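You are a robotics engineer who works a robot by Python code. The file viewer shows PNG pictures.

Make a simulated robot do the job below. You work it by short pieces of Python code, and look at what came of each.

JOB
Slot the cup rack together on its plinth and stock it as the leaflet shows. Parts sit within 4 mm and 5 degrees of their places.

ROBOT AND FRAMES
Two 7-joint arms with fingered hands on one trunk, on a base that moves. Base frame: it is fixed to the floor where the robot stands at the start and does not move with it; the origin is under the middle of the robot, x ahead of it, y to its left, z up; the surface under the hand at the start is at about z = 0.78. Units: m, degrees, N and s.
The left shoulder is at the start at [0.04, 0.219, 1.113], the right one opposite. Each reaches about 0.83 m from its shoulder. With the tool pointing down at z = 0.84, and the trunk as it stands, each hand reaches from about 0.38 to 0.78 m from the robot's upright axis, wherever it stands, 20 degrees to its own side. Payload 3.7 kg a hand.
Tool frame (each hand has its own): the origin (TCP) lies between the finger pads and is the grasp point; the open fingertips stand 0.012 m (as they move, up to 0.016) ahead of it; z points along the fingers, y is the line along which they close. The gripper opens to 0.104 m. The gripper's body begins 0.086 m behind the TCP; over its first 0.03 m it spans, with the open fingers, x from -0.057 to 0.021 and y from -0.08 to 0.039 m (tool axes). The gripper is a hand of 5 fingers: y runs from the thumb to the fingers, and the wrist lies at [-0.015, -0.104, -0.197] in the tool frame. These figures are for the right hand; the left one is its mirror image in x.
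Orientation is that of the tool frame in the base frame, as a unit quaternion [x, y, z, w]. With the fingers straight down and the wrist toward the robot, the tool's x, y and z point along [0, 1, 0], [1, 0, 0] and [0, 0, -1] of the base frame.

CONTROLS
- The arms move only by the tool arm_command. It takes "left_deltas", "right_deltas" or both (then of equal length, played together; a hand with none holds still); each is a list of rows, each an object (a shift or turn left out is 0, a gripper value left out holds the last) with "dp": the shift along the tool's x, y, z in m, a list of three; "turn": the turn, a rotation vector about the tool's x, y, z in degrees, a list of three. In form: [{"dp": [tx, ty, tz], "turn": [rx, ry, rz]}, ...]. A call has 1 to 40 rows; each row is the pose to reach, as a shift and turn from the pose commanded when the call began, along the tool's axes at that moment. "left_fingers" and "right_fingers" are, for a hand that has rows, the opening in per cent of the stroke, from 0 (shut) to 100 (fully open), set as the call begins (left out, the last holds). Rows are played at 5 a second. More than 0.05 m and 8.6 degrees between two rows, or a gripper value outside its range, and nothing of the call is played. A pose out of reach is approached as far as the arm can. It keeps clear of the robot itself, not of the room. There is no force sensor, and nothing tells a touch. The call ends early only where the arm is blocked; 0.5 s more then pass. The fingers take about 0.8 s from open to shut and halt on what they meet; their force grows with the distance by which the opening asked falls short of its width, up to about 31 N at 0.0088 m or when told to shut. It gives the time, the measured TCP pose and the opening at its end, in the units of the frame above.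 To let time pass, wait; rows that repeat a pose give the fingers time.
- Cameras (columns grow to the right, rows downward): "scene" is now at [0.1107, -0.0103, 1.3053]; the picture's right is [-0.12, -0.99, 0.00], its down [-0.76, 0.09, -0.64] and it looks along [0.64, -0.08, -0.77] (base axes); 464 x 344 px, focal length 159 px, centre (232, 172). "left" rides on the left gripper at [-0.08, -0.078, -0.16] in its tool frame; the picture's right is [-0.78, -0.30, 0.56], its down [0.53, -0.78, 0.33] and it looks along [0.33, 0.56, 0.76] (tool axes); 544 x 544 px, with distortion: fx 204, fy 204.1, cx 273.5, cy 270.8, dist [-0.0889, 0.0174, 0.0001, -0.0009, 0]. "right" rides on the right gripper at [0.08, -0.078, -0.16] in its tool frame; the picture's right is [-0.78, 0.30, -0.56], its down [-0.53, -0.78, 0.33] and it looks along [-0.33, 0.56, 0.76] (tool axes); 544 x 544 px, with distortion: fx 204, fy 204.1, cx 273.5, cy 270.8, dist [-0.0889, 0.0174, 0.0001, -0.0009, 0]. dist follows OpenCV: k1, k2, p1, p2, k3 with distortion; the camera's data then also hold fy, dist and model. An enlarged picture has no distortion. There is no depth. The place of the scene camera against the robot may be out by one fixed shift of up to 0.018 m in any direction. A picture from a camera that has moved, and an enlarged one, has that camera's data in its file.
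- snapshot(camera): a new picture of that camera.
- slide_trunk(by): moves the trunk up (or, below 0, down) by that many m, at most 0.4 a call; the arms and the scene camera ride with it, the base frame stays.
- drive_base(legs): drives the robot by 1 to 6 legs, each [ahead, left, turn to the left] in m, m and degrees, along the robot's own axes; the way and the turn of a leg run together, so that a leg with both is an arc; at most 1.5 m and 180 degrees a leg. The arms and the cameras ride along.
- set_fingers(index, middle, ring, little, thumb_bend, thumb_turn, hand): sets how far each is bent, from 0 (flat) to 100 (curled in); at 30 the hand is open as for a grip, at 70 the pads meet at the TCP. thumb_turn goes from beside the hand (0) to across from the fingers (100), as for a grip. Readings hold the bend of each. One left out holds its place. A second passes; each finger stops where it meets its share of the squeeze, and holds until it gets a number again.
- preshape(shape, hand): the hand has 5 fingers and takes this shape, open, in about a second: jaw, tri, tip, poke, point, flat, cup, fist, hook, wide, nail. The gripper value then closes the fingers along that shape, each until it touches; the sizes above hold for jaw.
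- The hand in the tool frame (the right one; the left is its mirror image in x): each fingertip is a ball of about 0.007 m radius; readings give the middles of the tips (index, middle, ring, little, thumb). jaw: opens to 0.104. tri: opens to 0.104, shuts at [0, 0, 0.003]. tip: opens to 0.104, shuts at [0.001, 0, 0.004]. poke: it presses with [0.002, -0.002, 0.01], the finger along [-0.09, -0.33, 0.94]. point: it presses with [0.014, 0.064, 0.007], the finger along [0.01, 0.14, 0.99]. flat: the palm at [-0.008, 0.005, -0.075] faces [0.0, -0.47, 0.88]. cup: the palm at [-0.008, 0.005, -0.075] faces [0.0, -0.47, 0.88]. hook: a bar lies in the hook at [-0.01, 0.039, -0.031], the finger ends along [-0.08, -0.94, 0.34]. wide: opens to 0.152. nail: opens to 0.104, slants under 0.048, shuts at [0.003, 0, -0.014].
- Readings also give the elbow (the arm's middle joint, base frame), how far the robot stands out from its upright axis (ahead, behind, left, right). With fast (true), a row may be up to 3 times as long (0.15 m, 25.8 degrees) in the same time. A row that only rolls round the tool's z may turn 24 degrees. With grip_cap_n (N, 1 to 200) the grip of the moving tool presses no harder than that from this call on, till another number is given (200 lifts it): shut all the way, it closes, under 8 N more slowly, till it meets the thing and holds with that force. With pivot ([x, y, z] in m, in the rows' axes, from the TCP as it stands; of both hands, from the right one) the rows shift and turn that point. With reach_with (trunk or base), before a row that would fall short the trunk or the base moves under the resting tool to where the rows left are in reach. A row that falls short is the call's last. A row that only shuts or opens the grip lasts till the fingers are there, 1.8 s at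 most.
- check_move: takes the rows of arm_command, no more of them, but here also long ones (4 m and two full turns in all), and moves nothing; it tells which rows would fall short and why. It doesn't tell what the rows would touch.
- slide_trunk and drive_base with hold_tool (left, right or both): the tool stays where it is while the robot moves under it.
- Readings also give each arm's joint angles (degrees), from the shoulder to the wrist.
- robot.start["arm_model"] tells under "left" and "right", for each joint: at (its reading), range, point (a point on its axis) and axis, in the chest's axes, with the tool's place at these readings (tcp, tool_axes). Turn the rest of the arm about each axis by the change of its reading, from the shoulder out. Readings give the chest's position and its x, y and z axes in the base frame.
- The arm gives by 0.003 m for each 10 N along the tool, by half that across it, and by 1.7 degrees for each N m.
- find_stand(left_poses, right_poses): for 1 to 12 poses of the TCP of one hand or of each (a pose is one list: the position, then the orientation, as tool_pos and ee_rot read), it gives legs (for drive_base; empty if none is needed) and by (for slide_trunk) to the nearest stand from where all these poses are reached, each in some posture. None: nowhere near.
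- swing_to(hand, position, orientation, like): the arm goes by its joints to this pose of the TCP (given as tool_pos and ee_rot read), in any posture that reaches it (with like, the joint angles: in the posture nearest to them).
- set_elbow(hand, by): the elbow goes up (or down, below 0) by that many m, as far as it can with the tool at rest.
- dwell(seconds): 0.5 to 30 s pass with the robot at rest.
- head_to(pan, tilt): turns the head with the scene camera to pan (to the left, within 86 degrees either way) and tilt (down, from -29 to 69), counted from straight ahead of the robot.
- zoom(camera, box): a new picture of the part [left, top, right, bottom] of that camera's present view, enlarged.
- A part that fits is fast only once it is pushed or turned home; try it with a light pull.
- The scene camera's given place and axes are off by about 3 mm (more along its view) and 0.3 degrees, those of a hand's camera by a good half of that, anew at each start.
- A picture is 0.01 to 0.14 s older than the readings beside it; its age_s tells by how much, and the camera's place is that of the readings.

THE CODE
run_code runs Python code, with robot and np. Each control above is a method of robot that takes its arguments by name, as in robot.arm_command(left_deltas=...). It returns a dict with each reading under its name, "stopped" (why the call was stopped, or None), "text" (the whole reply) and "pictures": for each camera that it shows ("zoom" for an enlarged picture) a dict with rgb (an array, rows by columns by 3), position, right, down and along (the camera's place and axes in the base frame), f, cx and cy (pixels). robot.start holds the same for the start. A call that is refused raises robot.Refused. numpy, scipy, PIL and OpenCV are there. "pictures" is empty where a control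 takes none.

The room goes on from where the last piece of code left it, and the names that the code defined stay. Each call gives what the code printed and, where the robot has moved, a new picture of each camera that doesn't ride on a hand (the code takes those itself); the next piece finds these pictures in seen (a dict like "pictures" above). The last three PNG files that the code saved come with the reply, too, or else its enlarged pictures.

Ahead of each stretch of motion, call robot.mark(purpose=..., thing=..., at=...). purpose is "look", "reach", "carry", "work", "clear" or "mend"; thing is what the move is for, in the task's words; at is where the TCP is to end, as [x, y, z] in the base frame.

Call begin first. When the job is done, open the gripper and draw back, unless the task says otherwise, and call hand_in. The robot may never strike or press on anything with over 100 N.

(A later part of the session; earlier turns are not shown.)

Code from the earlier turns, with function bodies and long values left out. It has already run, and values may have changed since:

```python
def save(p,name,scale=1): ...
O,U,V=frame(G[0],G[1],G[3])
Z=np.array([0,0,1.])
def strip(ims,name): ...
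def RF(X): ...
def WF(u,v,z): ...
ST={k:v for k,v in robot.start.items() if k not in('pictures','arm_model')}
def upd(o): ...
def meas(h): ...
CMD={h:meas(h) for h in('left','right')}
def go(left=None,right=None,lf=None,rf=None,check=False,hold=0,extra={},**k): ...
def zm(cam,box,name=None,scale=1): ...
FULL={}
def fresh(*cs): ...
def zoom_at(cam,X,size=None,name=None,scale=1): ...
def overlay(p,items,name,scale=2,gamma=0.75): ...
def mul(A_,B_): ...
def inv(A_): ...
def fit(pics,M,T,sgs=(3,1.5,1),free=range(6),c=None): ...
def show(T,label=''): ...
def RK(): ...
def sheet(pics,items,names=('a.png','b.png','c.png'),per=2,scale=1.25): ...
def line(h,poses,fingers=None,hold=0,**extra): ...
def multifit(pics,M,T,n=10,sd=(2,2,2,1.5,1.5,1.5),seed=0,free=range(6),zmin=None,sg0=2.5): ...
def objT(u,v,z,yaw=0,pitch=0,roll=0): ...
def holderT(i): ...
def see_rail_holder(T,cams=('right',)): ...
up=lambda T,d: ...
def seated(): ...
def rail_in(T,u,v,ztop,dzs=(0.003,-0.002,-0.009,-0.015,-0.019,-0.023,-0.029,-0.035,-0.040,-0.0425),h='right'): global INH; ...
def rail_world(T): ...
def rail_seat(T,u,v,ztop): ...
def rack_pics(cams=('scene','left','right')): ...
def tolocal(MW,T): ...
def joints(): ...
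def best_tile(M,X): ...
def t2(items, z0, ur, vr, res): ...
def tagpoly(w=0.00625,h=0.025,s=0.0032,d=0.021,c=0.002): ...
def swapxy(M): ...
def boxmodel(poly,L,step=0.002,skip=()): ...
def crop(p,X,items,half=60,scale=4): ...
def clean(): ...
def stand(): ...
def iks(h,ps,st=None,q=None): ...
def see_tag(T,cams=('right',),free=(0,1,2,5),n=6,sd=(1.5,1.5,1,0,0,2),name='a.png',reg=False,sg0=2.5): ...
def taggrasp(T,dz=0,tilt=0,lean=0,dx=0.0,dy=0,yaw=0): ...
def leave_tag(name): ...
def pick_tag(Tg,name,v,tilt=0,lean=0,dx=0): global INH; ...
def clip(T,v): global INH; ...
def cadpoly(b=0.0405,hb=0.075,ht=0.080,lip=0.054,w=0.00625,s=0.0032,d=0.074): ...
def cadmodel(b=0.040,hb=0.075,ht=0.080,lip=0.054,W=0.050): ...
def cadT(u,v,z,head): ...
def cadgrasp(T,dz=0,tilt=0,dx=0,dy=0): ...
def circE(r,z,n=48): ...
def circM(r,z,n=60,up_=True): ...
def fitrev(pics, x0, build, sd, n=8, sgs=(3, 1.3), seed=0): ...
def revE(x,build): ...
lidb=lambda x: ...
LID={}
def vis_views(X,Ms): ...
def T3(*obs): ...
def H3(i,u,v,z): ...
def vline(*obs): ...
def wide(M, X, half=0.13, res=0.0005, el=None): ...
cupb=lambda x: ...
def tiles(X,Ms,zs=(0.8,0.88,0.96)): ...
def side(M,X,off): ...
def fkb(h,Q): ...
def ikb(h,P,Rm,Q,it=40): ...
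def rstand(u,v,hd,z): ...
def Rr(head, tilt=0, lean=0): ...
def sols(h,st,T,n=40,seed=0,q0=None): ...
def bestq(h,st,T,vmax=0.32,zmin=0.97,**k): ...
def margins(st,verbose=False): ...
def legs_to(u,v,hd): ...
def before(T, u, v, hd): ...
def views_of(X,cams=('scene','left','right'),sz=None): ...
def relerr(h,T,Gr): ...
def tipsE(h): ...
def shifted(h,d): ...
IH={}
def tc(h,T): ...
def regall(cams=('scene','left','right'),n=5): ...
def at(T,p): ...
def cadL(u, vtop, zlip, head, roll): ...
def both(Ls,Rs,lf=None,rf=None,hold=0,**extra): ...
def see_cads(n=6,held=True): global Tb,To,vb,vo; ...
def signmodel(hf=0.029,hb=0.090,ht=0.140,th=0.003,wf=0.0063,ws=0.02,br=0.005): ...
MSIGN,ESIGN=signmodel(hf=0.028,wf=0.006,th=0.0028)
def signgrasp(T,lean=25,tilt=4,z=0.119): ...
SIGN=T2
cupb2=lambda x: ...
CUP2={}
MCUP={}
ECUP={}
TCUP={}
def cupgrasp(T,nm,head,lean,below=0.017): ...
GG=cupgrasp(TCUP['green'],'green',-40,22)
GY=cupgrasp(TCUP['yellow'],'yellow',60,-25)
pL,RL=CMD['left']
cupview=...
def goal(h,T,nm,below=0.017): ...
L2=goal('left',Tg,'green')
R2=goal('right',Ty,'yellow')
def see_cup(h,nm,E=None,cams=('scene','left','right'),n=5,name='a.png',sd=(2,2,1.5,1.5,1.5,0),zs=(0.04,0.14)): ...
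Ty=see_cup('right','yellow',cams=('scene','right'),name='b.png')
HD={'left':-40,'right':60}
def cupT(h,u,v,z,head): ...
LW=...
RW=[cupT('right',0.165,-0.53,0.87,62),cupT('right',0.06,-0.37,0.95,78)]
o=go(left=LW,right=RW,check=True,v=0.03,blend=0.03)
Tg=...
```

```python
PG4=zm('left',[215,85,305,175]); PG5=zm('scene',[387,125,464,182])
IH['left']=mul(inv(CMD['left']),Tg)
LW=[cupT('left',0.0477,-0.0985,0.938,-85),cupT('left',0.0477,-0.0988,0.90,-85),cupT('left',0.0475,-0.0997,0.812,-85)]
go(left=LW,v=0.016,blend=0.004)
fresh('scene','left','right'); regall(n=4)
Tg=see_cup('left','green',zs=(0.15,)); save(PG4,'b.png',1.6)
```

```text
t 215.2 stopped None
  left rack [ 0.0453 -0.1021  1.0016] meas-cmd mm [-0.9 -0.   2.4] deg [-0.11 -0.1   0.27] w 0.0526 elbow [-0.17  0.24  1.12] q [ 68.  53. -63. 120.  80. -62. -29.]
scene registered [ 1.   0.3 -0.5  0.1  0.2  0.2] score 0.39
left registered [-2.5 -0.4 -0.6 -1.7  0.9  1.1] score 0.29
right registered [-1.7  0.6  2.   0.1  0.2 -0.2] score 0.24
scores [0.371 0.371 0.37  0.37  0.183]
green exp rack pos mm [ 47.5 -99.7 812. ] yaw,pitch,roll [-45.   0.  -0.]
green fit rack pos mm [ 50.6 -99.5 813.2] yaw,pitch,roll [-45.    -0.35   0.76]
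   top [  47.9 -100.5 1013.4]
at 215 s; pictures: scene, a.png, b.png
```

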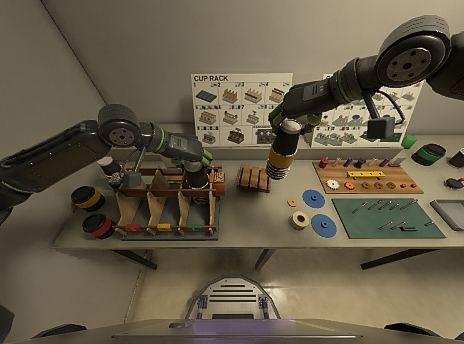

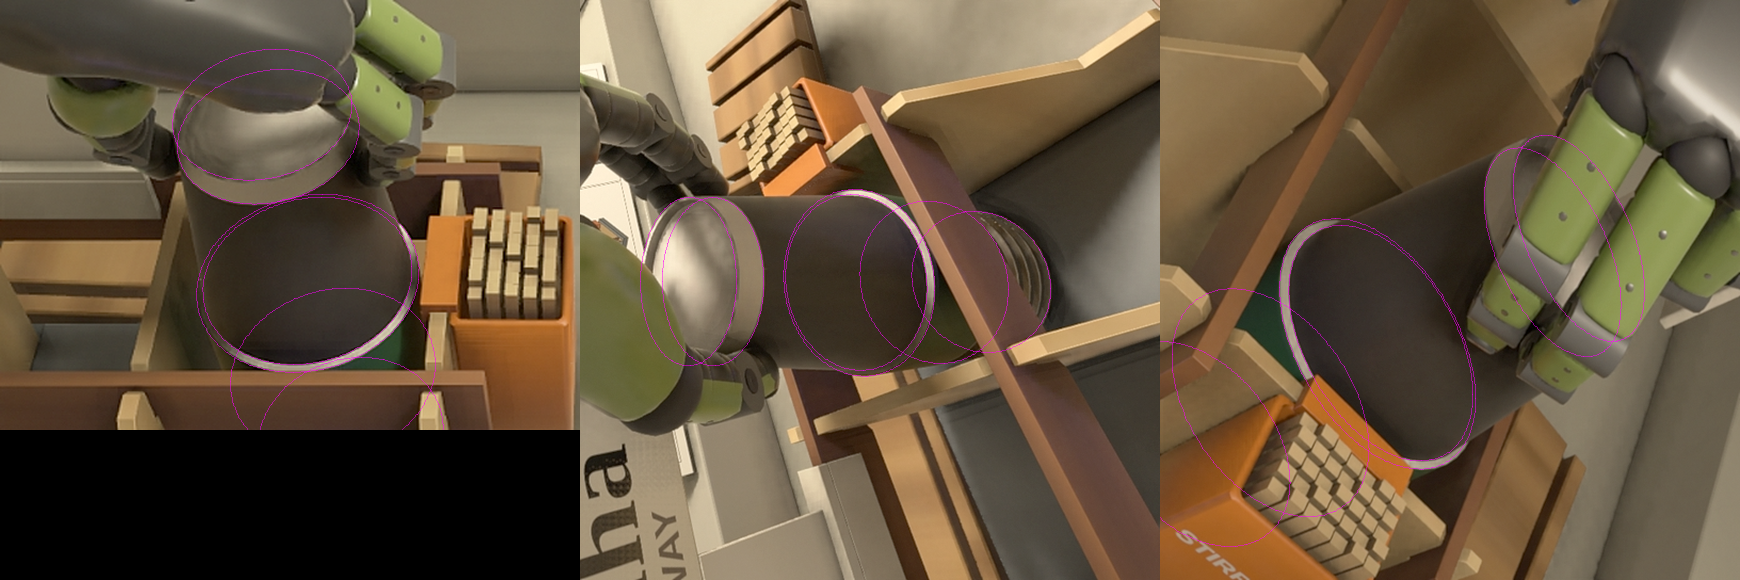

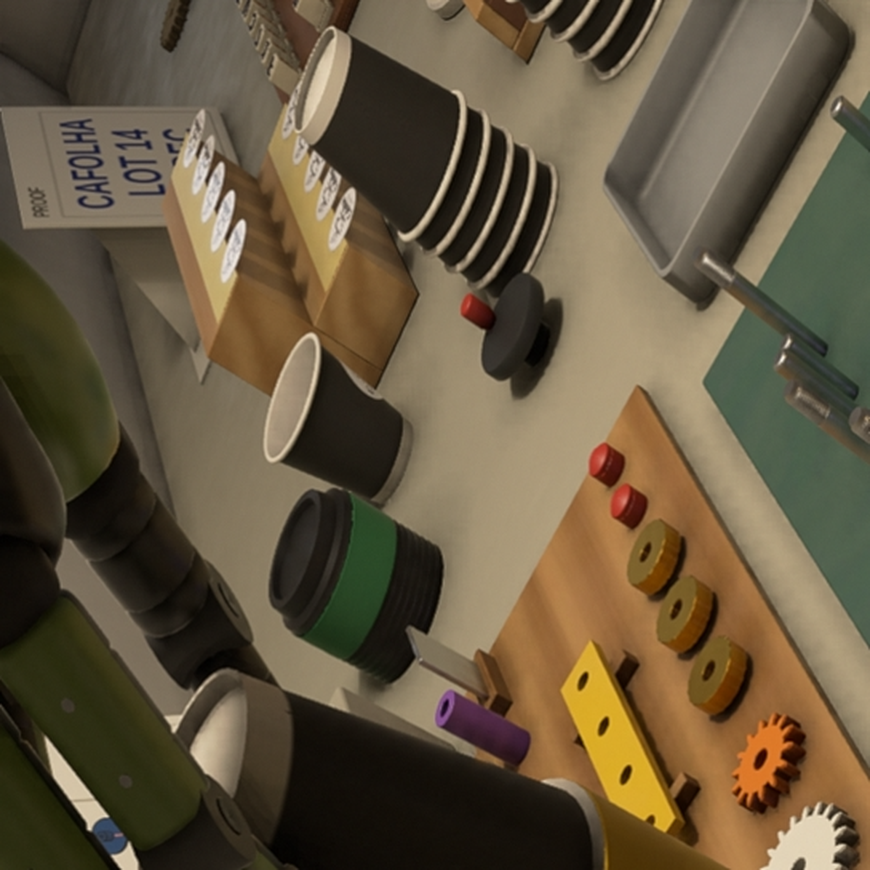

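```python
p,R=CMD['left']
line('left',[(p-U*0.0018-Z*0.003,R),(p-U*0.0018-Z*0.006,R),(p-U*0.0018-Z*0.008,R)])
fresh('scene','left','right'); regall(n=3)
Tg2=see_cup('left','green',zs=(0.15,))
```

```text
t 216.3 stopped None
  left rack [ 0.0455 -0.1022  0.9939] meas-cmd mm [ 1.  -0.1  2.7] deg [-0.32 -0.21  0.1 ] w 0.0515 elbow [-0.17  0.24  1.12] q [ 67.  54. -63. 120.  79. -61. -29.]
scene registered [ 0.9  0.7 -0.5  0.3  0.4  0. ] score 0.39
left registered [-2.6 -1.2 -1.5 -0.9 -0.5  0.3] score 0.28
right registered [-2.8  0.3  2.1  0.1  1.1 -0.4] score 0.25
scores [0.339 0.338 0.331 0.272 0.213]
green exp rack pos mm [ 45.7 -99.7 804. ] yaw,pitch,roll [-45.   0.  -0.]
green fit rack pos mm [ 48.4 -99.8 807. ] yaw,pitch,roll [-45.    -0.25   0.13]
   top [  47.5  -99.5 1007.1]
at 216 s; pictures: scene, a.png
```

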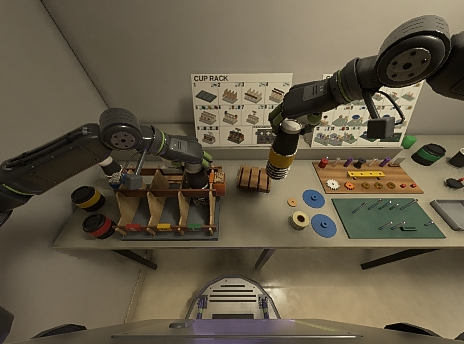

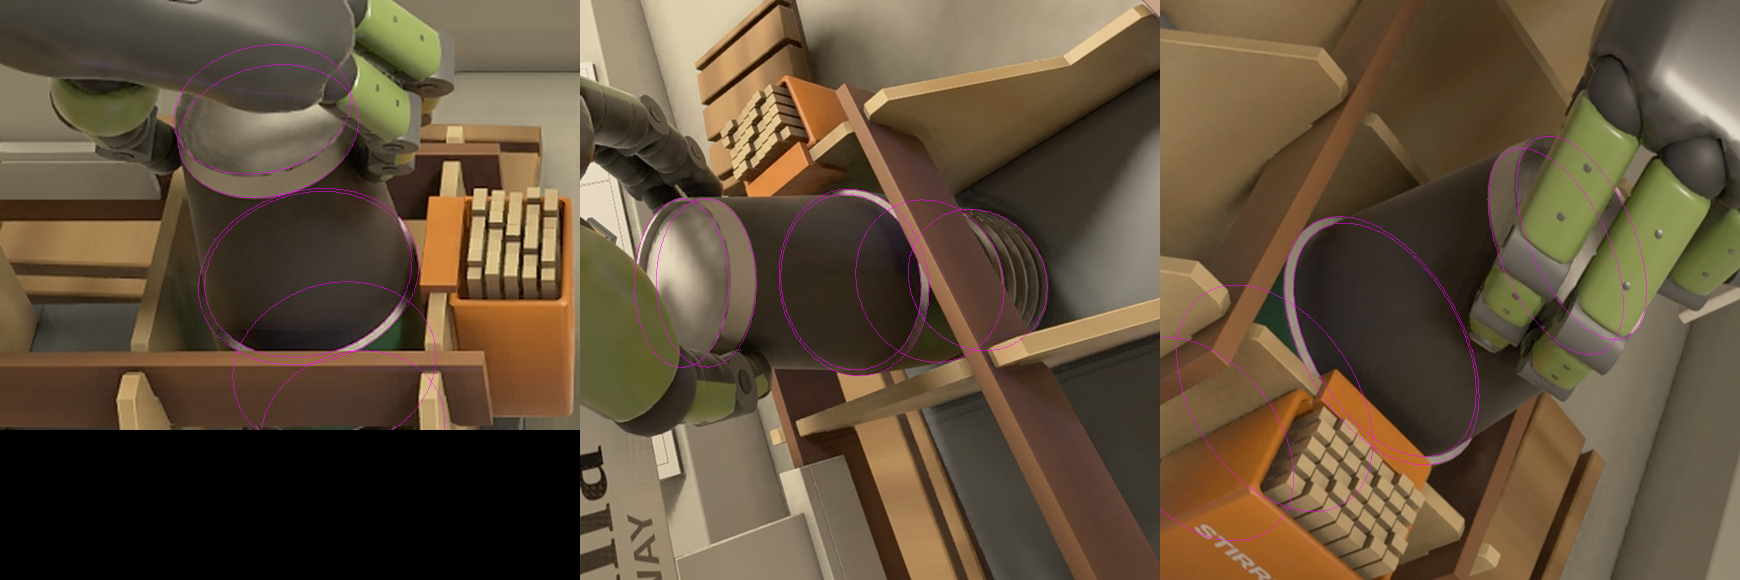

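```python
p,R=CMD['left']
robot.mark(purpose='clear',thing='green cups',at=(p+Z*0.045).tolist())
line('left',[(p+Z*0.002,R),(p+Z*0.003,R),(p+Z*0.016,R),(p+Z*0.045,R)],fingers=72)
GR=cupgrasp(TCUP['red'],'red',-50,25)
LW=[(WF(0.02,-0.03,1.075),Rr(-80,0,23)),(WF(0.045,0.15,1.06),Rr(-62,0,25)),(GR[0]+Z*0.08-U*0.012-V*0.012,GR[1]),up(GR,0.042)]
RW=[cupT('right',0.01,-0.24,0.96,82),cupT('right',-0.055,-0.11,0.958,86),cupT('right',-0.02,-0.01,0.953,90),cupT('right',0.043,0.0,0.948,90)]
o=go(left=LW,right=RW,check=True,v=0.03,blend=0.025)
if 'every row is in reach' in o['text']:
    robot.mark(purpose='carry',thing='yellow cups (the left hand reaches for the red cups)',at=cupT('right',0.0475,0,0.807,90)[0].tolist())
    go(left=LW,right=RW,lf=61,v=0.03,blend=0.025)
    fresh('scene','left','right'); regall(n=4)
    Ty=see_cup('right','yellow')
    pl,Tr=cupview('left','red',TCUP['red']); sheet([pl],[(ECUP['red'],Tr,(255,0,255,120)),tipsE('left')],names=('b.png',),scale=1.3)
    Tg=see_cup('none','green',E=Tg2,zs=(0.16,),name='c.png')
```

```text
t 217.7 stopped None
  left rack [ 0.0432 -0.1019  1.0381] meas-cmd mm [-1.3  0.2  1.9] deg [-0.11 -0.12  0.25] w 0.0764 elbow [-0.16  0.24  1.14] q [ 72.  53. -60. 120.  84. -67. -28.]
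17 rows; every row is in reach
left fingertips at the last pose, as now bent (base frame): [[0.751, 0.236, 0.969], [0.765, 0.241, 0.977], [0.735, 0.285, 1.039], [0.742, 0.288, 1.049], [0.723, 0.321, 0.974]]
right fingertips at the last pose, as now bent (base frame): [[0.595, 0.094, 1.111], [0.61, 0.088, 1.119], [0.586, 0.059, 1.189], [0.594, 0.055, 1.198], [0.584, 0.031, 1.116]]
t 222.3 stopped None
  left rack [0.1216 0.25   0.978 ] meas-cmd mm [0.5 1.5 1.3] deg [0.04 0.   0.13] w 0.0634 elbow [-0.29  0.31  1.16] q [ 60.  79. -59.  89.  95. -49. -54.]
  right rack [ 0.0434 -0.      1.1196] meas-cmd mm [1.1 0.1 0.9] deg [0.07 0.25 0.05] w 0.0476 elbow [-0.07 -0.4   1.3 ] q [111.  -4. -92.  82.  89. -50.  -4.]
scene registered [ 1.3  0.2 -1.1 -0.1  0.2  1. ] score 0.36
left registered [ 1.   0.2 -1.2 -0.7  0.9  3. ] score 0.24
right registered [-2.2  2.1  2.3 -1.7 -0.1 -0.7] score 0.28
scores [0.468 0.468 0.468 0.468 0.467]
yellow exp rack pos mm [ 43.  -0. 948.] yaw,pitch,roll [30.  0.  0.]
yellow fit rack pos mm [ 44.3  -1.1 947.8] yaw,pitch,roll [30.    0.03 -0.52]
   top [  43.5    0.4 1135.1]
scores [0.483 0.483 0.483 0.481 0.269]
red known rack pos mm [121.  248.5 780. ] yaw,pitch,roll [0. 0. 0.]
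red by hand camera rack pos mm [123.2 248.8 777.5] yaw,pitch,roll [0. 0. 0.]
scores [0.516 0.514 0.513 0.51  0.484]
green exp rack pos mm [ 48.4 -99.8 807. ] yaw,pitch,roll [-45.    -0.25   0.13]
green fit rack pos mm [  48.7 -100.7  805.9] yaw,pitch,roll [-45.    -0.34  -0.28]
   top [  48.5  -99.2 1006. ]
at 222 s; pictures: scene, a.png, b.png, c.png
```

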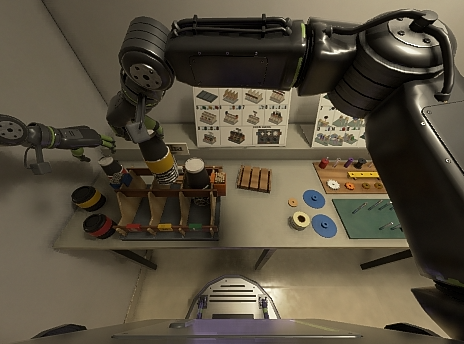

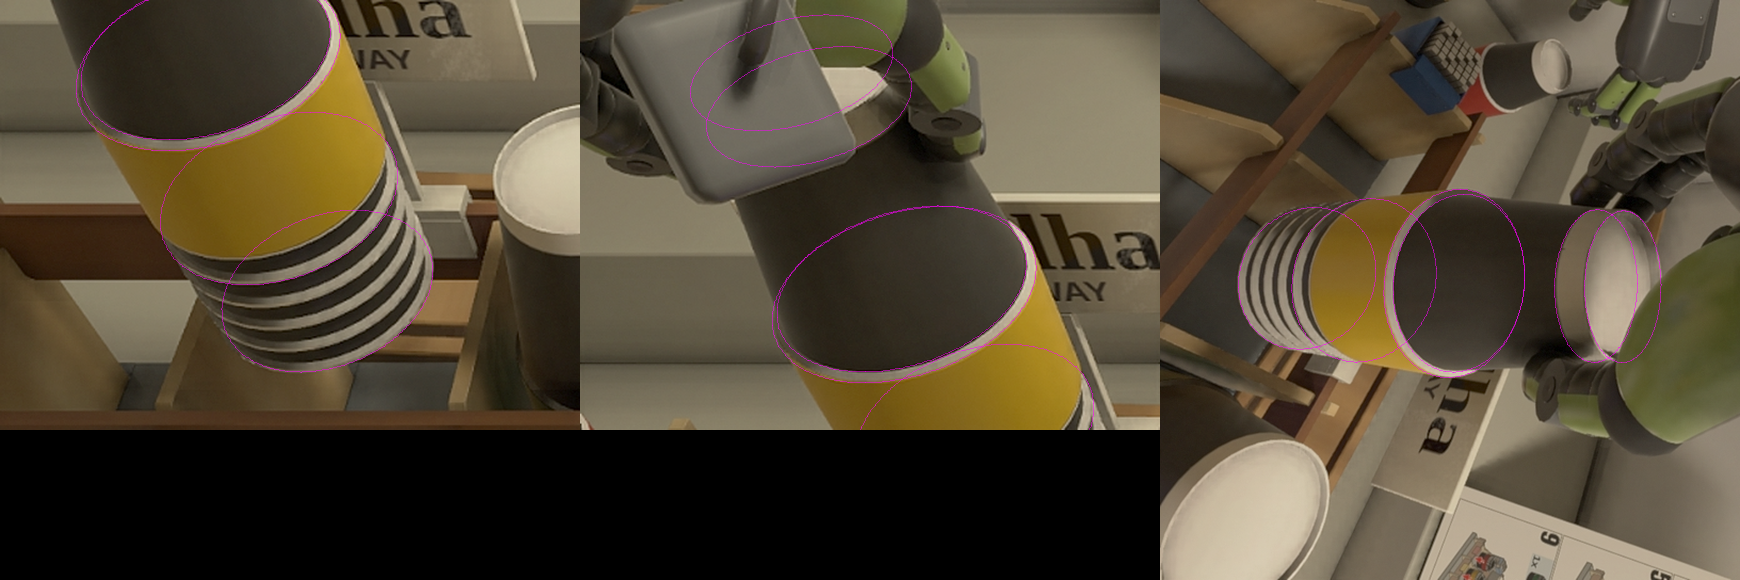

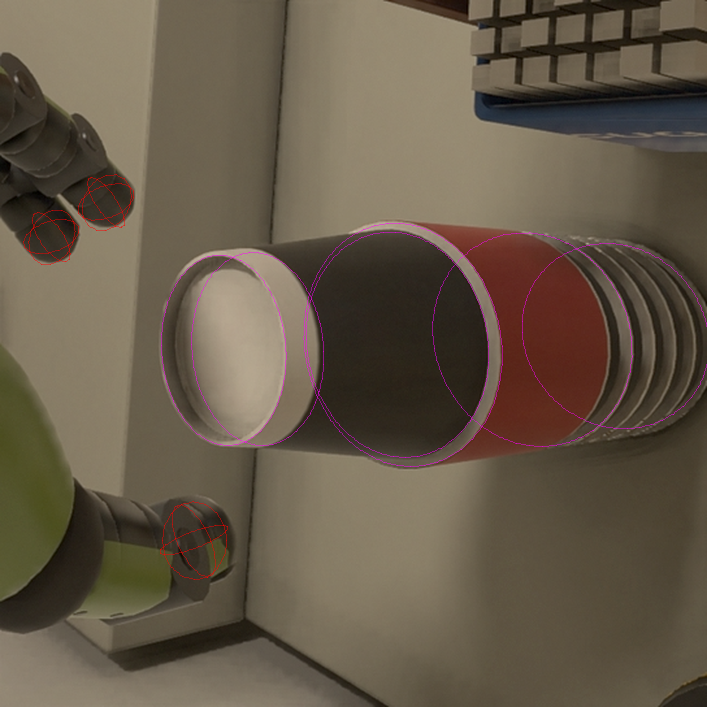

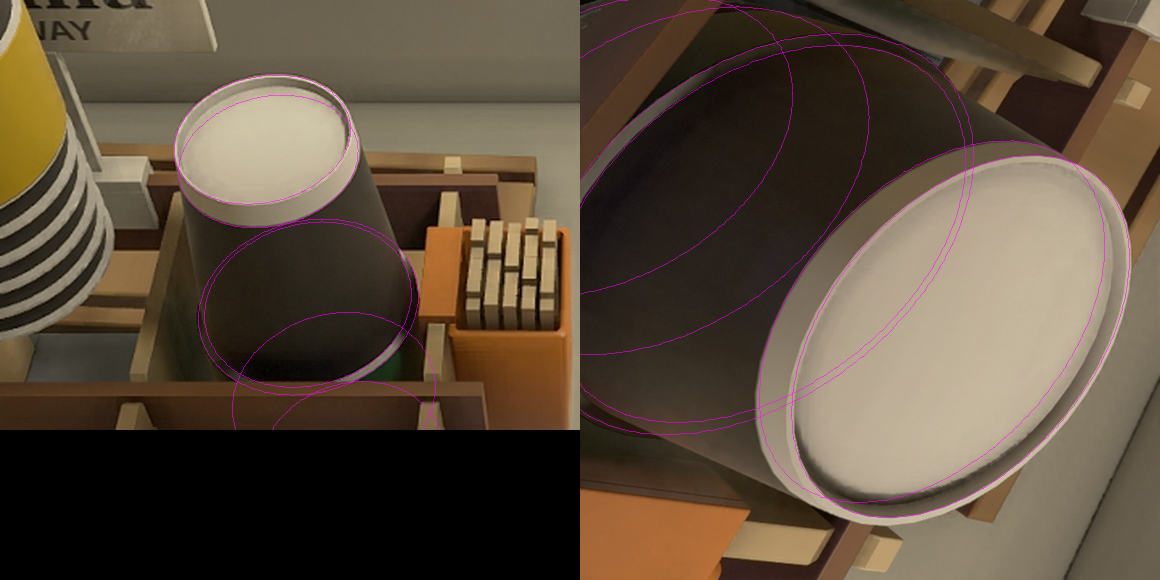

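```python
IH['right']=mul(inv(CMD['right']),Ty)
L2=goal('left',Tr,'red'); L2=(L2[0]+Z*0.002,L2[1]); print(RF(L2[0]))
RW=[cupT('right',0.0458,0,0.938,90),cupT('right',0.046,0,0.90,90),cupT('right',0.0465,0,0.8125,90)]
go(left=[up(L2,0.025),L2],right=RW,v=0.018,blend=0.004)
fresh('scene','left','right'); regall(('scene','right'),n=4)
Ty=see_cup('right','yellow',zs=(0.15,),cams=('scene','right'))
pl,Tr=cupview('left','red',TCUP['red']); sheet([pl,zoom_at('scene',SIGN[0]+Z*0.1,77)],[(ECUP['red'],Tr,(255,0,255,120)),tipsE('left'),(ESIGN,SIGN,(0,255,255,120))],names=('b.png',),scale=1.3)
print('left goal offset',np.round((RF(goal('left',Tr,'red')[0])-RF(CMD['left'][0]))*1000,1))
```

```text
[0.1215 0.2463 0.9329]
t 225.5 stopped None
  left rack [0.1206 0.2477 0.9328] meas-cmd mm [-0.9  1.4 -0.1] deg [0.04 0.   0.13] w 0.0634 elbow [-0.29  0.3   1.15] q [ 56.  79. -63.  89.  96. -42. -56.]
  right rack [0.0447 0.0002 0.9837] meas-cmd mm [-0.5  0.6  0.4] deg [ 0.01 -0.02  0.04] w 0.0473 elbow [-0.05 -0.4   1.18] q [ 87.  -3. -91.  86.  62. -51.   0.]
scene registered [ 0.7  1.  -0.4  0.4  0.5  0.3] score 0.35
right registered [-2.5  1.2  0.2 -2.3  0.3 -0.4] score 0.25
scores [0.394 0.394 0.394 0.393 0.393]
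yellow exp rack pos mm [ 46.5   0.  812.5] yaw,pitch,roll [30.  0.  0.]
yellow fit rack pos mm [ 46.2   0.9 811.7] yaw,pitch,roll [30.    0.02 -0.03]
   top [ 46.3   1.  998.9]
scores [0.485 0.485 0.485 0.485 0.116]
red known rack pos mm [121.  248.5 780. ] yaw,pitch,roll [0. 0. 0.]
red by hand camera rack pos mm [122.  247.5 779.7] yaw,pitch,roll [0. 0. 0.]
left goal offset [ 0.3 -1.2  1.6]
at 226 s; pictures: scene, a.png, b.png
```

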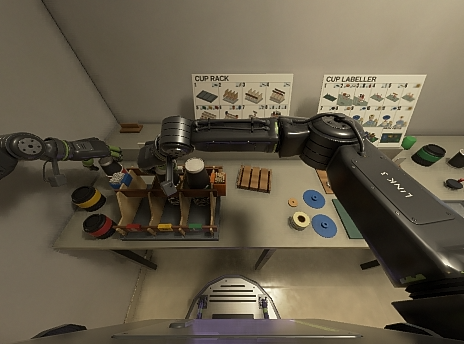

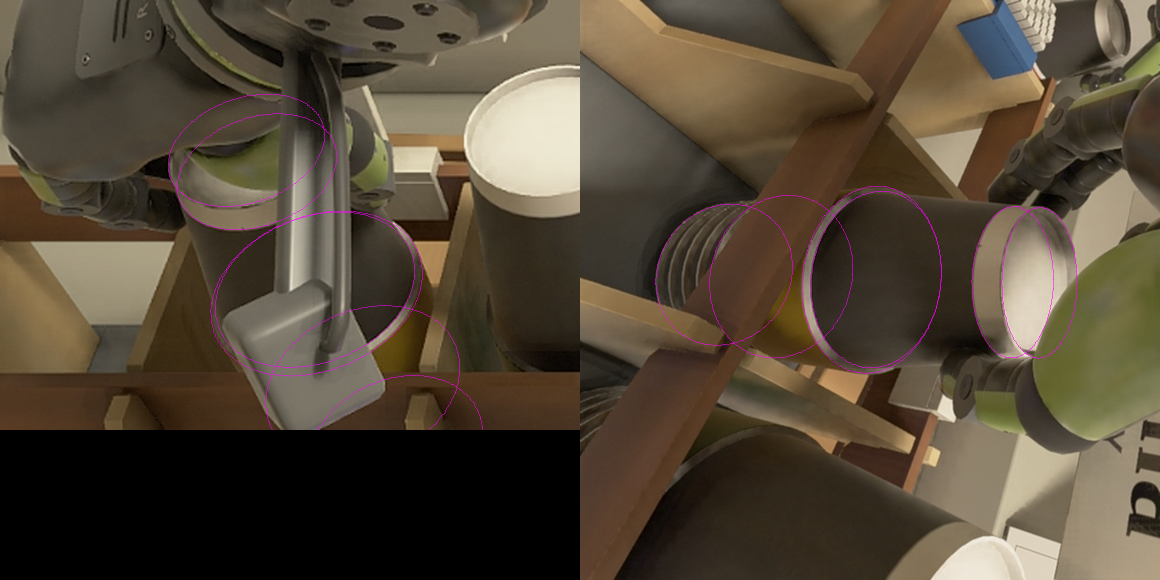

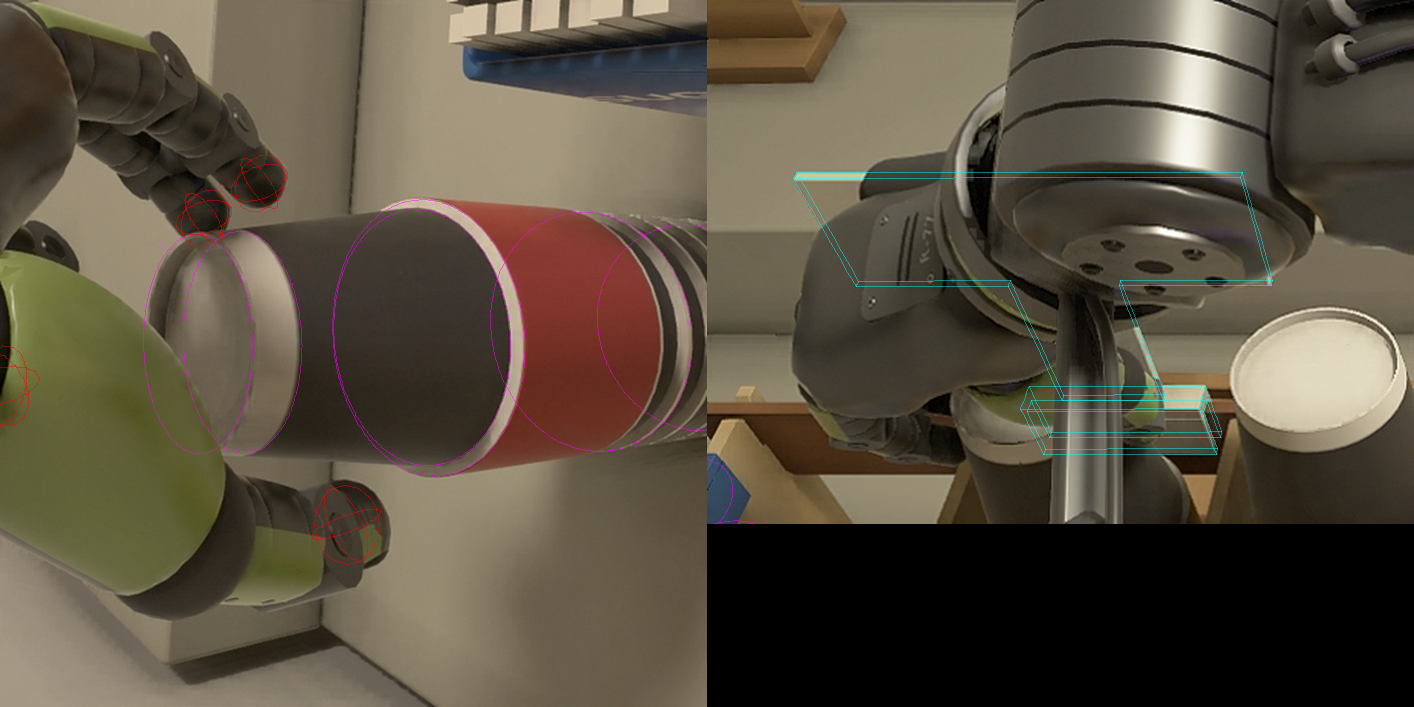

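```python
p,R=CMD['right']; d=U*0.0008-V*0.0006
L2=(CMD['left'][0]-V*0.0008+Z*0.001,CMD['left'][1])
both([L2]*3,[(p+d-Z*0.003,R),(p+d-Z*0.0055,R),(p+d-Z*0.0068,R)],lf=38)
IH['left']=mul(inv(L2),(TCUP['red'][0],RK())); HD['left']=-50
fresh('scene','left','right'); regall(('scene','right'),n=3)
Ty=see_cup('right','yellow',zs=(0.15,),cams=('scene','right'))
first=True
for s_ in [(-0.404,-0.225,0,1.18),(-0.404,-0.225,0,1.10),(-0.46,-0.225,0,1.18),(-0.46,-0.225,0,1.10)]:
    st=rstand(*s_); out=[]
    for ln in (25,35,45):
        out.append([round(bestq(h,st,(WF(u,v,z),Rr(hd,0,ln*(1 if h=='left' else -1))),n=24,zmin=0.93)[2]) for h,u,v,z,hd in (('left',-0.075,0.2455,0.86,-70),('left',-0.049,0.1,0.886,-90),('left',-0.049,0.1,0.98,-90),('left',0.036,0.348,0.86,-25),('left',-0.05,0,0.886,-90),('left',-0.05,0,0.98,-90),('right',-0.052,-0.1,0.886,90),('right',-0.052,-0.1,0.98,90))])
    print(s_,out)
```

```text
t 226.6 stopped None
  left rack [0.1194 0.2479 0.9335] meas-cmd mm [-2.1  2.3 -0.4] deg [0.04 0.   0.13] w 0.0395 elbow [-0.29  0.3   1.15] q [ 56.  79. -63.  89.  96. -42. -55.]
  right rack [ 0.0456 -0.0011  0.9782] meas-cmd mm [-0.4 -0.1  1.7] deg [ 0.01 -0.02  0.04] w 0.0473 elbow [-0.05 -0.4   1.17] q [ 86.  -3. -91.  86.  61. -51.   0.]
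scene registered [ 0.6  1.2  0.4  0.6  0.8 -0.1] score 0.35
right registered [-4.   0.5 -0.6 -1.7  1.1 -1. ] score 0.24
scores [0.353 0.352 0.352 0.351 0.23 ]
yellow exp rack pos mm [ 47.3  -0.6 805.7] yaw,pitch,roll [30.  0.  0.]
yellow fit rack pos mm [ 47.    0.1 805. ] yaw,pitch,roll [30.    0.12  0.08]
   top [ 47.5   0.1 992.3]
(-0.404, -0.225, 0, 1.18) [[35, 25, 21, 53, 13, 9, 28, 25], [33, 21, 16, 46, 9, 3, 25, 20], [32, 19, 12, 42, 7, -16, 23, 17]]
(-0.404, -0.225, 0, 1.1) [[34, 21, 22, 48, 9, 10, 25, 26], [29, 16, 16, 41, 4, 4, 20, 21], [25, 13, 12, 36, -12, -17, 17, 16]]
(-0.46, -0.225, 0, 1.18) [[46, 35, 31, 64, 24, 20, 36, 34], [41, 30, 25, 57, 19, 14, 34, 29], [38, 27, 21, 52, 16, 9, 31, 25]]
(-0.46, -0.225, 0, 1.1) [[41, 31, 32, 59, 20, 21, 35, 36], [35, 26, 26, 51, 14, 15, 29, 30], [31, 22, 20, 45, 10, 9, 25, 24]]
at 227 s; pictures: scene, a.png
```

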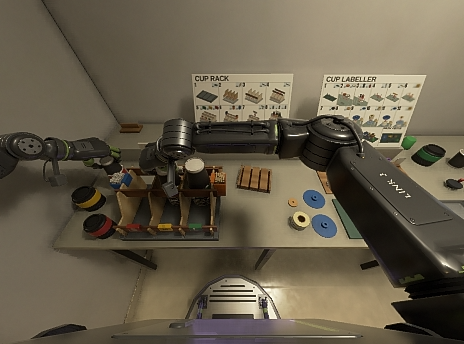

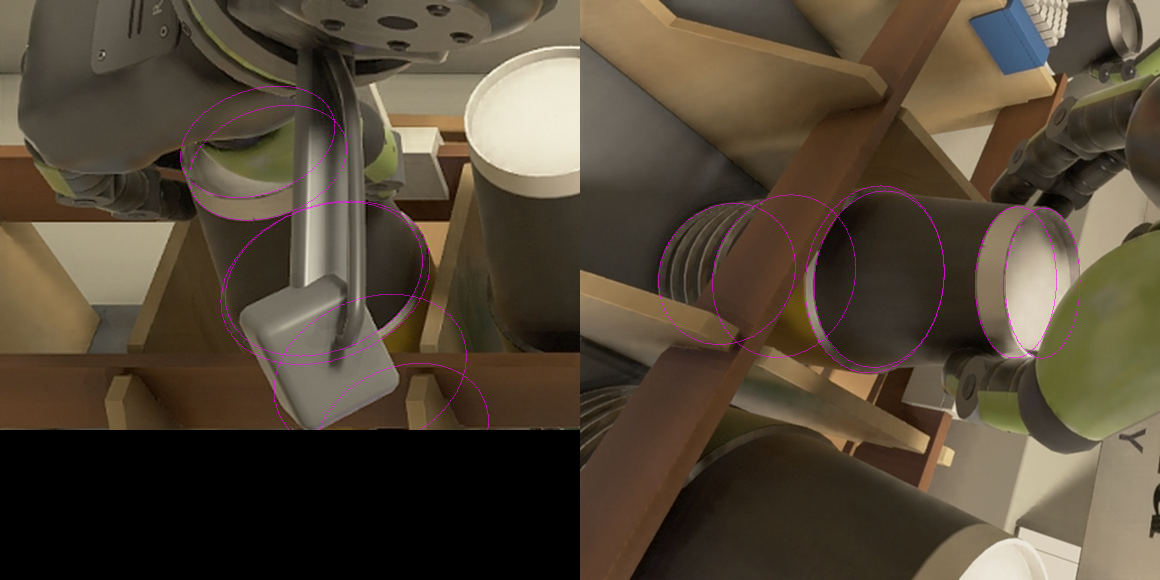

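```python
p,R=CMD['right']
robot.mark(purpose='carry',thing='red cups (the right hand clears the yellow cups)',at=cupT('left',0.0475,0.1,0.807,-88)[0].tolist())
Ls=[up(L2,d) for d in (0.003,0.012,0.03,0.055)]
Rs=[(p+Z*0.002,R),(p+Z*0.003,R),(p+Z*0.016-U*0.002,R),(p+Z*0.042-U*0.01,R)]
both(Ls,Rs,rf=62)
LW=[cupT('left',0.121,0.2485,0.905,-52),cupT('left',0.11,0.232,0.965,-58),cupT('left',0.048,0.15,0.962,-80),cupT('left',0.046,0.101,0.948,-88)]
RW=[(WF(-0.03,-0.03,1.055),Rr(90,0,-26)),(WF(-0.10,-0.31,1.04),Rr(80,0,-30))]
o=go(left=LW,right=RW,check=True,v=0.028,blend=0.022)
if 'every row is in reach' in o['text']:
    go(left=LW,right=RW,v=0.028,blend=0.022)
    fresh('scene','left','right'); regall(n=4)
    Tr=see_cup('left','red')
    Ty=see_cup('none','yellow',E=objT(0.0475,0,0.807),zs=(0.15,),name='b.png'); save(FULL['right'],'r.png',1.5)
```

```text
t 228.6 stopped None
  left rack [0.1205 0.2442 0.9881] meas-cmd mm [-1.  -1.3 -0.8] deg [0.04 0.   0.13] w 0.0411 elbow [-0.29  0.3   1.16] q [ 64.  80. -62.  91.  95. -50. -52.]
  right rack [ 0.036  -0.0017  1.0199] meas-cmd mm [ 0.  -0.7  1.4] deg [ 0.01 -0.02  0.04] w 0.0648 elbow [-0.05 -0.4   1.19] q [ 91.  -3. -88.  88.  65. -55.   1.]
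15 rows; right hand would fall short: row 12, 13, 14, 15 (row 12: joint 4 at its end (1 is at the shoulder); short by 0.027 m and 1.0 degrees; the last pose is in reach with the trunk moved by -0.15 m; with reach_with the robot looks for a place from which the rows are in reach)
left fingertips at the last pose, as now bent (base frame): [[0.609, 0.131, 1.095], [0.624, 0.128, 1.102], [0.62, 0.163, 1.172], [0.627, 0.162, 1.181], [0.632, 0.185, 1.099]]
right fingertips at the last pose, as now bent (base frame): [[0.38, -0.155, 1.032], [0.393, -0.163, 1.041], [0.358, -0.197, 1.101], [0.363, -0.201, 1.112], [0.35, -0.231, 1.038]]
at 229 s; pictures: scene
```

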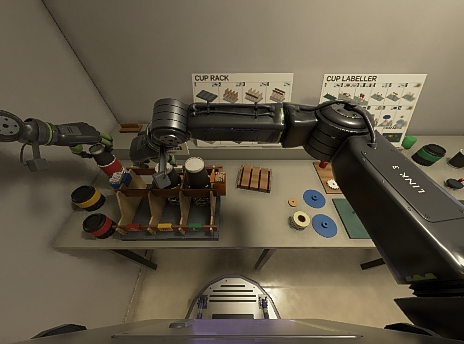

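```python
RW=[(WF(0.0,-0.04,1.06),Rr(90,0,-26)),(WF(0.02,-0.31,1.05),Rr(82,0,-30))]
o=go(left=LW,right=RW,check=True,v=0.028,blend=0.022)
if 'every row is in reach' in o['text']:
    go(left=LW,right=RW,v=0.028,blend=0.022)
    fresh('scene','left','right'); regall(n=4)
    Tr=see_cup('left','red')
    Ty=see_cup('none','yellow',E=objT(0.0475,0,0.807),zs=(0.15,),name='b.png'); save(FULL['right'],'r.png',1.5)
```

```text
14 rows; every row is in reach
left fingertips at the last pose, as now bent (base frame): [[0.609, 0.131, 1.095], [0.624, 0.128, 1.102], [0.62, 0.163, 1.172], [0.627, 0.162, 1.181], [0.632, 0.185, 1.099]]
right fingertips at the last pose, as now bent (base frame): [[0.493, -0.189, 1.042], [0.507, -0.196, 1.051], [0.474, -0.232, 1.11], [0.479, -0.235, 1.122], [0.466, -0.266, 1.048]]
t 232.7 stopped None
  left rack [0.0449 0.0985 1.1018] meas-cmd mm [ 0.3  0.1 -0.1] deg [-0.16  0.09  0.19] w 0.0411 elbow [-0.28  0.3   1.18] q [ 71.  78. -50. 105. 114. -74. -69.]
  right rack [ 0.0212 -0.31    1.0504] meas-cmd mm [1.2 0.  0.4] deg [-0.15  0.25  0.15] w 0.0648 elbow [-0.16 -0.68  1.21] q [ 93.  53. -85. 131.  70. -55.  -7.]
scene registered [0.7 0.4 0.  0.3 0.3 0.1] score 0.36
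left registered [-2.7 -1.2 -1.5 -0.  -0.6  1.1] score 0.31
right registered [-1.7  0.5  0.8 -0.6  0.9 -0.6] score 0.24
scores [0.495 0.495 0.495 0.494 0.493]
red exp rack pos mm [ 46. 101. 948.] yaw,pitch,roll [-38.   0.   0.]
red fit rack pos mm [ 44.4  99.5 949. ] yaw,pitch,roll [-38.01   0.5   -0.14]
   top [  45.9   98.9 1120.6]
scores [0.479 0.479 0.478 0.477 0.476]
yellow exp rack pos mm [ 47.5  -0.  807. ] yaw,pitch,roll [0. 0. 0.]
yellow fit rack pos mm [ 48.5  -1.4 806. ] yaw,pitch,roll [ 0.   -0.51 -0.63]
   top [ 46.8   0.7 993.2]
at 233 s; pictures: scene, a.png, b.png, r.png
```

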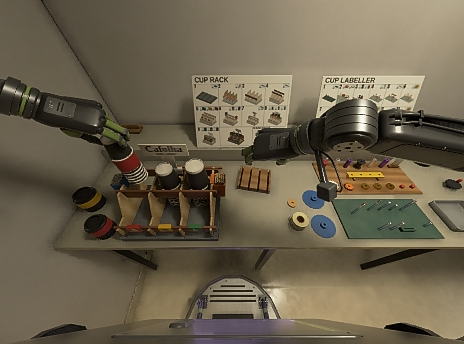

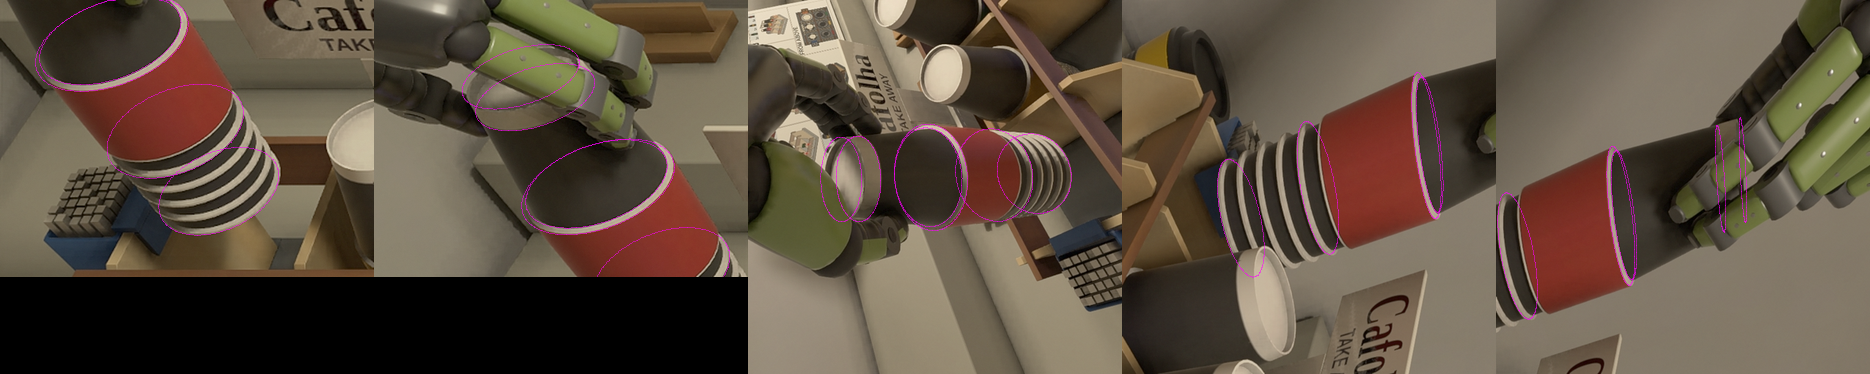

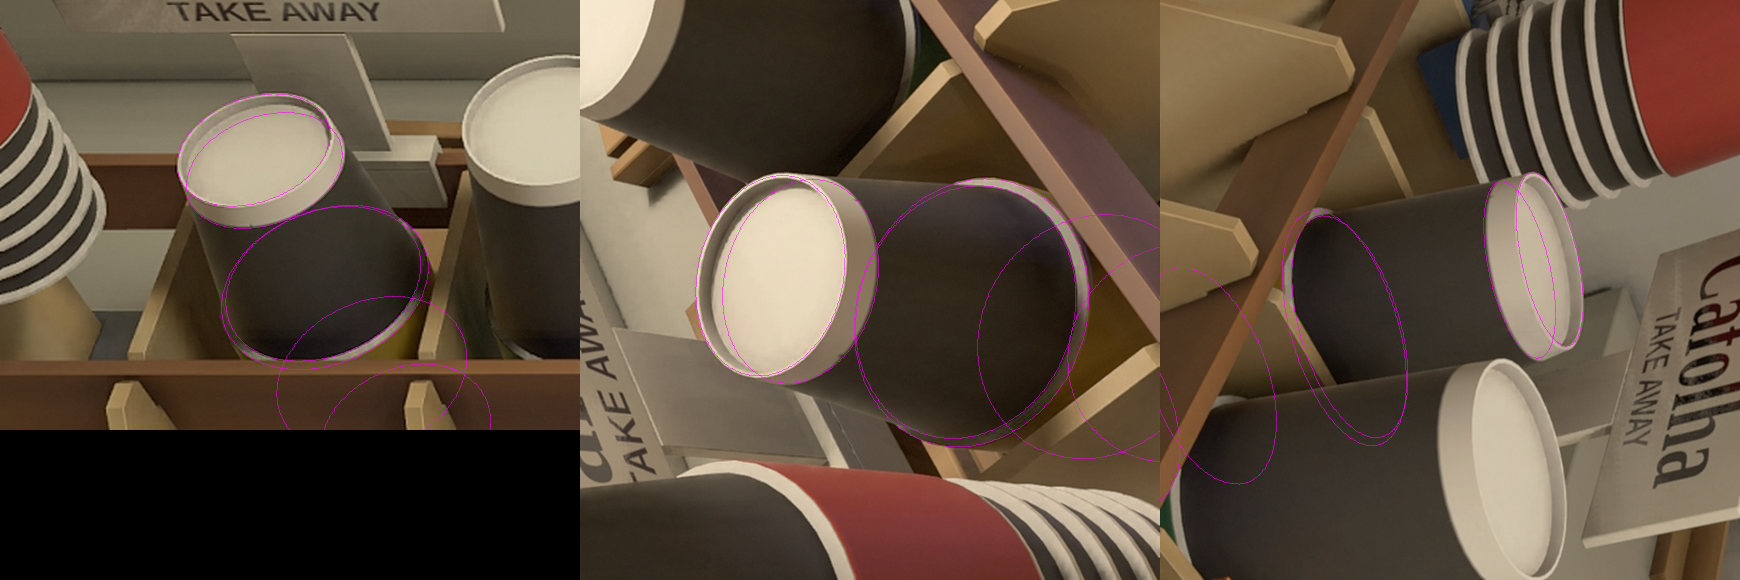

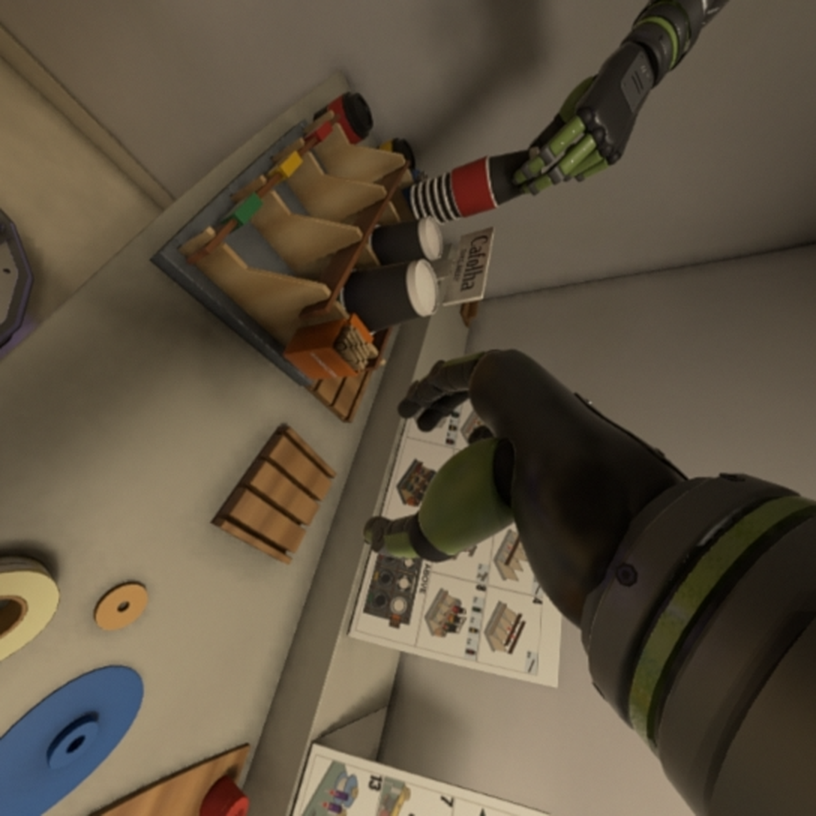

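```python
IH['left']=mul(inv(CMD['left']),Tr)
LW=[cupT('left',0.0465,0.1,0.938,-88),cupT('left',0.0465,0.1,0.90,-88),cupT('left',0.047,0.1,0.811,-88)]
go(left=LW,v=0.02,blend=0.004)
fresh('scene','left','right'); regall(n=4)
Tr=see_cup('left','red',zs=(0.14,))
```

```text
t 235.0 stopped None
  left rack [0.0434 0.0989 0.9647] meas-cmd mm [-2.5 -0.5  0.8] deg [0.13 0.16 0.2 ] w 0.042 elbow [-0.31  0.31  1.16] q [ 52.  81. -56. 108. 112. -53. -81.]
scene registered [ 0.5  1.2  0.2  0.3  0.9 -0.1] score 0.36
left registered [-1.2 -0.1 -0.8 -0.  -1.   1.2] score 0.25
right registered [-1.7  0.5  0.6 -0.7  1.  -0.6] score 0.24
scores [0.332 0.332 0.331 0.307 0.227]
red exp rack pos mm [ 47. 100. 811.] yaw,pitch,roll [-38.   0.   0.]
red fit rack pos mm [ 45.7  98.3 811.2] yaw,pitch,roll [-38.    -0.09  -0.28]
   top [ 46.   99.1 982.9]
at 235 s; pictures: scene, a.png
```

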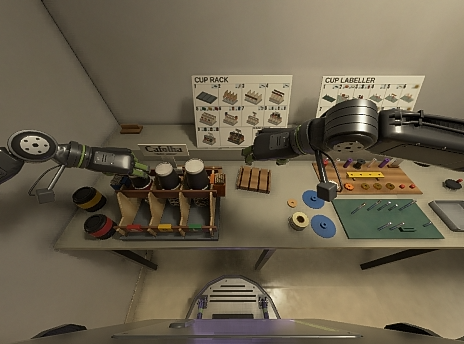

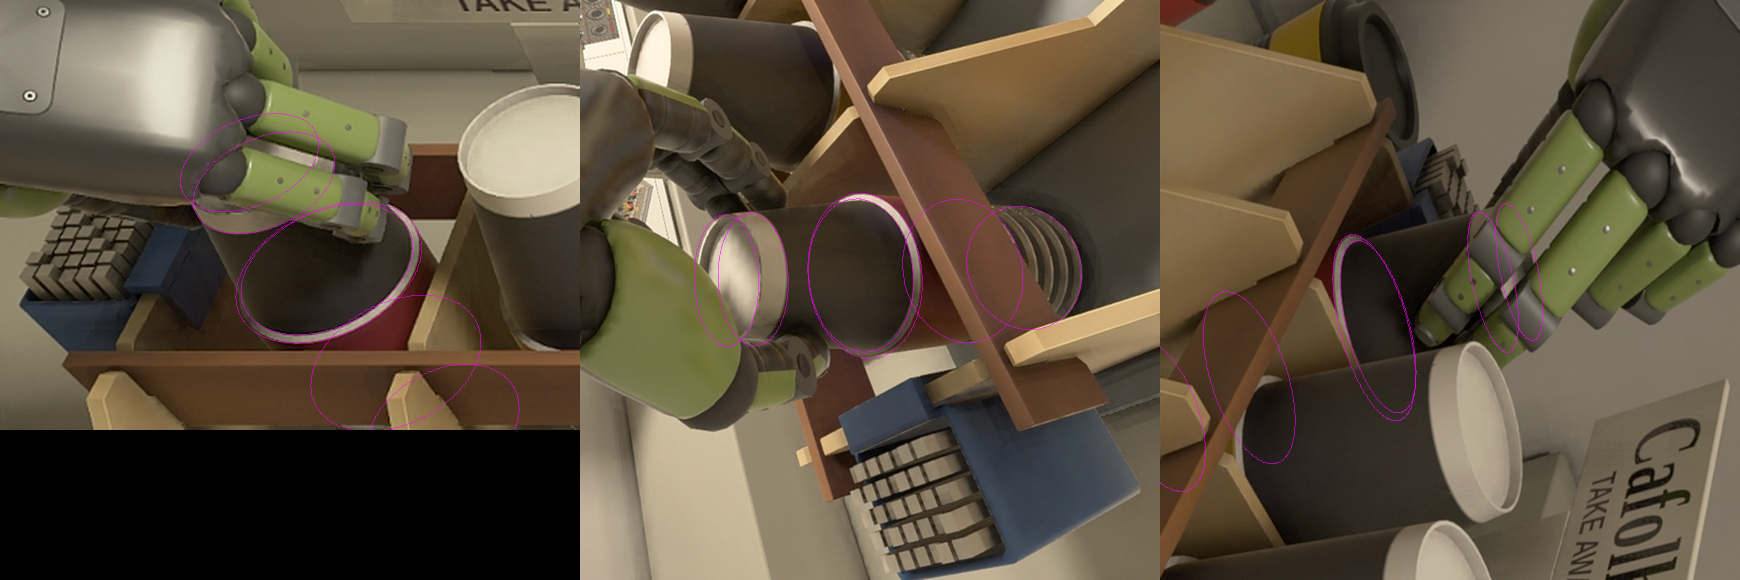

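```python
p,R=CMD['left']; d=U*0.0016+V*0.0015
line('left',[(p+d-Z*0.003,R),(p+d-Z*0.0055,R),(p+d-Z*0.0067,R)])
p,R=CMD['left']
robot.mark(purpose='clear',thing='red cups',at=(p+Z*0.045).tolist())
line('left',[(p+Z*0.0015,R),(p+Z*0.0025,R),(p+Z*0.016-U*0.002,R),(p+Z*0.042-U*0.01,R)],fingers=57)
x=LID['red']; HL=(WF(x[0]-0.002,x[1],0.905),Rr(-70,0,35))
LW=[(WF(-0.03,0.16,1.0),Rr(-80,0,30)),(WF(-0.075,0.24,0.94),HL[1]),HL]
o=go(left=LW,check=True,v=0.035,blend=0.03)
if 'every row is in reach' in o['text']:
    robot.mark(purpose='reach',thing='red lids',at=WF(x[0],x[1],0.861).tolist())
    go(left=LW,v=0.035,blend=0.03)
    upd(robot.preshape(shape='tip',hand='left')); print(ST['left_fingertips'],ST['left_gripper_width'],ST['left_bend'])
    fresh('scene','left','right'); regall(('scene','right'),n=3)
    Tr=see_cup('none','red',E=objT(0.0475,0.1,0.806),zs=(0.14,),name='c.png',cams=('scene','right'))
    pl=zoom_at('left',WF(x[0],x[1],0.85),110); save(pl,'a.png',2); save(FULL['left'],'l.png',1.5)
```

```text
t 235.8 stopped None
  left rack [0.0463 0.102  0.9604] meas-cmd mm [-1.2  1.1  3.2] deg [0.01 0.17 0.17] w 0.0418 elbow [-0.3   0.31  1.16] q [ 52.  81. -57. 107. 112. -52. -82.]
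t 237.1 stopped None
  left rack [0.0391 0.1003 0.9993] meas-cmd mm [ 1.6 -0.5  0.1] deg [0.13 0.16 0.2 ] w 0.0599 elbow [-0.31  0.31  1.17] q [ 55.  82. -54. 109. 113. -57. -79.]
9 rows; every row is in reach
left fingertips at the last pose, as now bent (base frame): [[0.546, 0.297, 0.897], [0.56, 0.297, 0.906], [0.536, 0.338, 0.966], [0.542, 0.341, 0.979], [0.549, 0.371, 0.903]]
t 239.3 stopped None
  left rack [-0.0777  0.2459  0.9046] meas-cmd mm [-0.7  0.4 -0.4] deg [-0.13  0.05  0.28] w 0.0599 elbow [-0.46  0.3   1.23] q [  66.  112.  -98.  114.  146.  -26. -127.]
[[0.0001, 0.0578, 0.0024], [0.009, -0.0042, -0.0428], [0.0254, -0.0071, -0.0567], [0.0367, -0.0084, -0.0622], [-0.0004, -0.0598, 0.0015]] 0.0987 [30.0, 90.0, 95.0, 96.0, 33.0, 97.0]
scene registered [ 1.   0.5  0.1 -0.   0.5 -0. ] score 0.37
right registered [-1.7  0.1  0.2 -0.3  1.3 -0.4] score 0.24
scores [0.384 0.383 0.38  0.379 0.379]
red exp rack pos mm [ 47.5 100.  806. ] yaw,pitch,roll [0. 0. 0.]
red fit rack pos mm [ 48.6  98.5 805.8] yaw,pitch,roll [-0.    0.15 -1.09]
   top [ 49.  101.8 977.5]
at 240 s; pictures: scene, c.png, a.png, l.png
```

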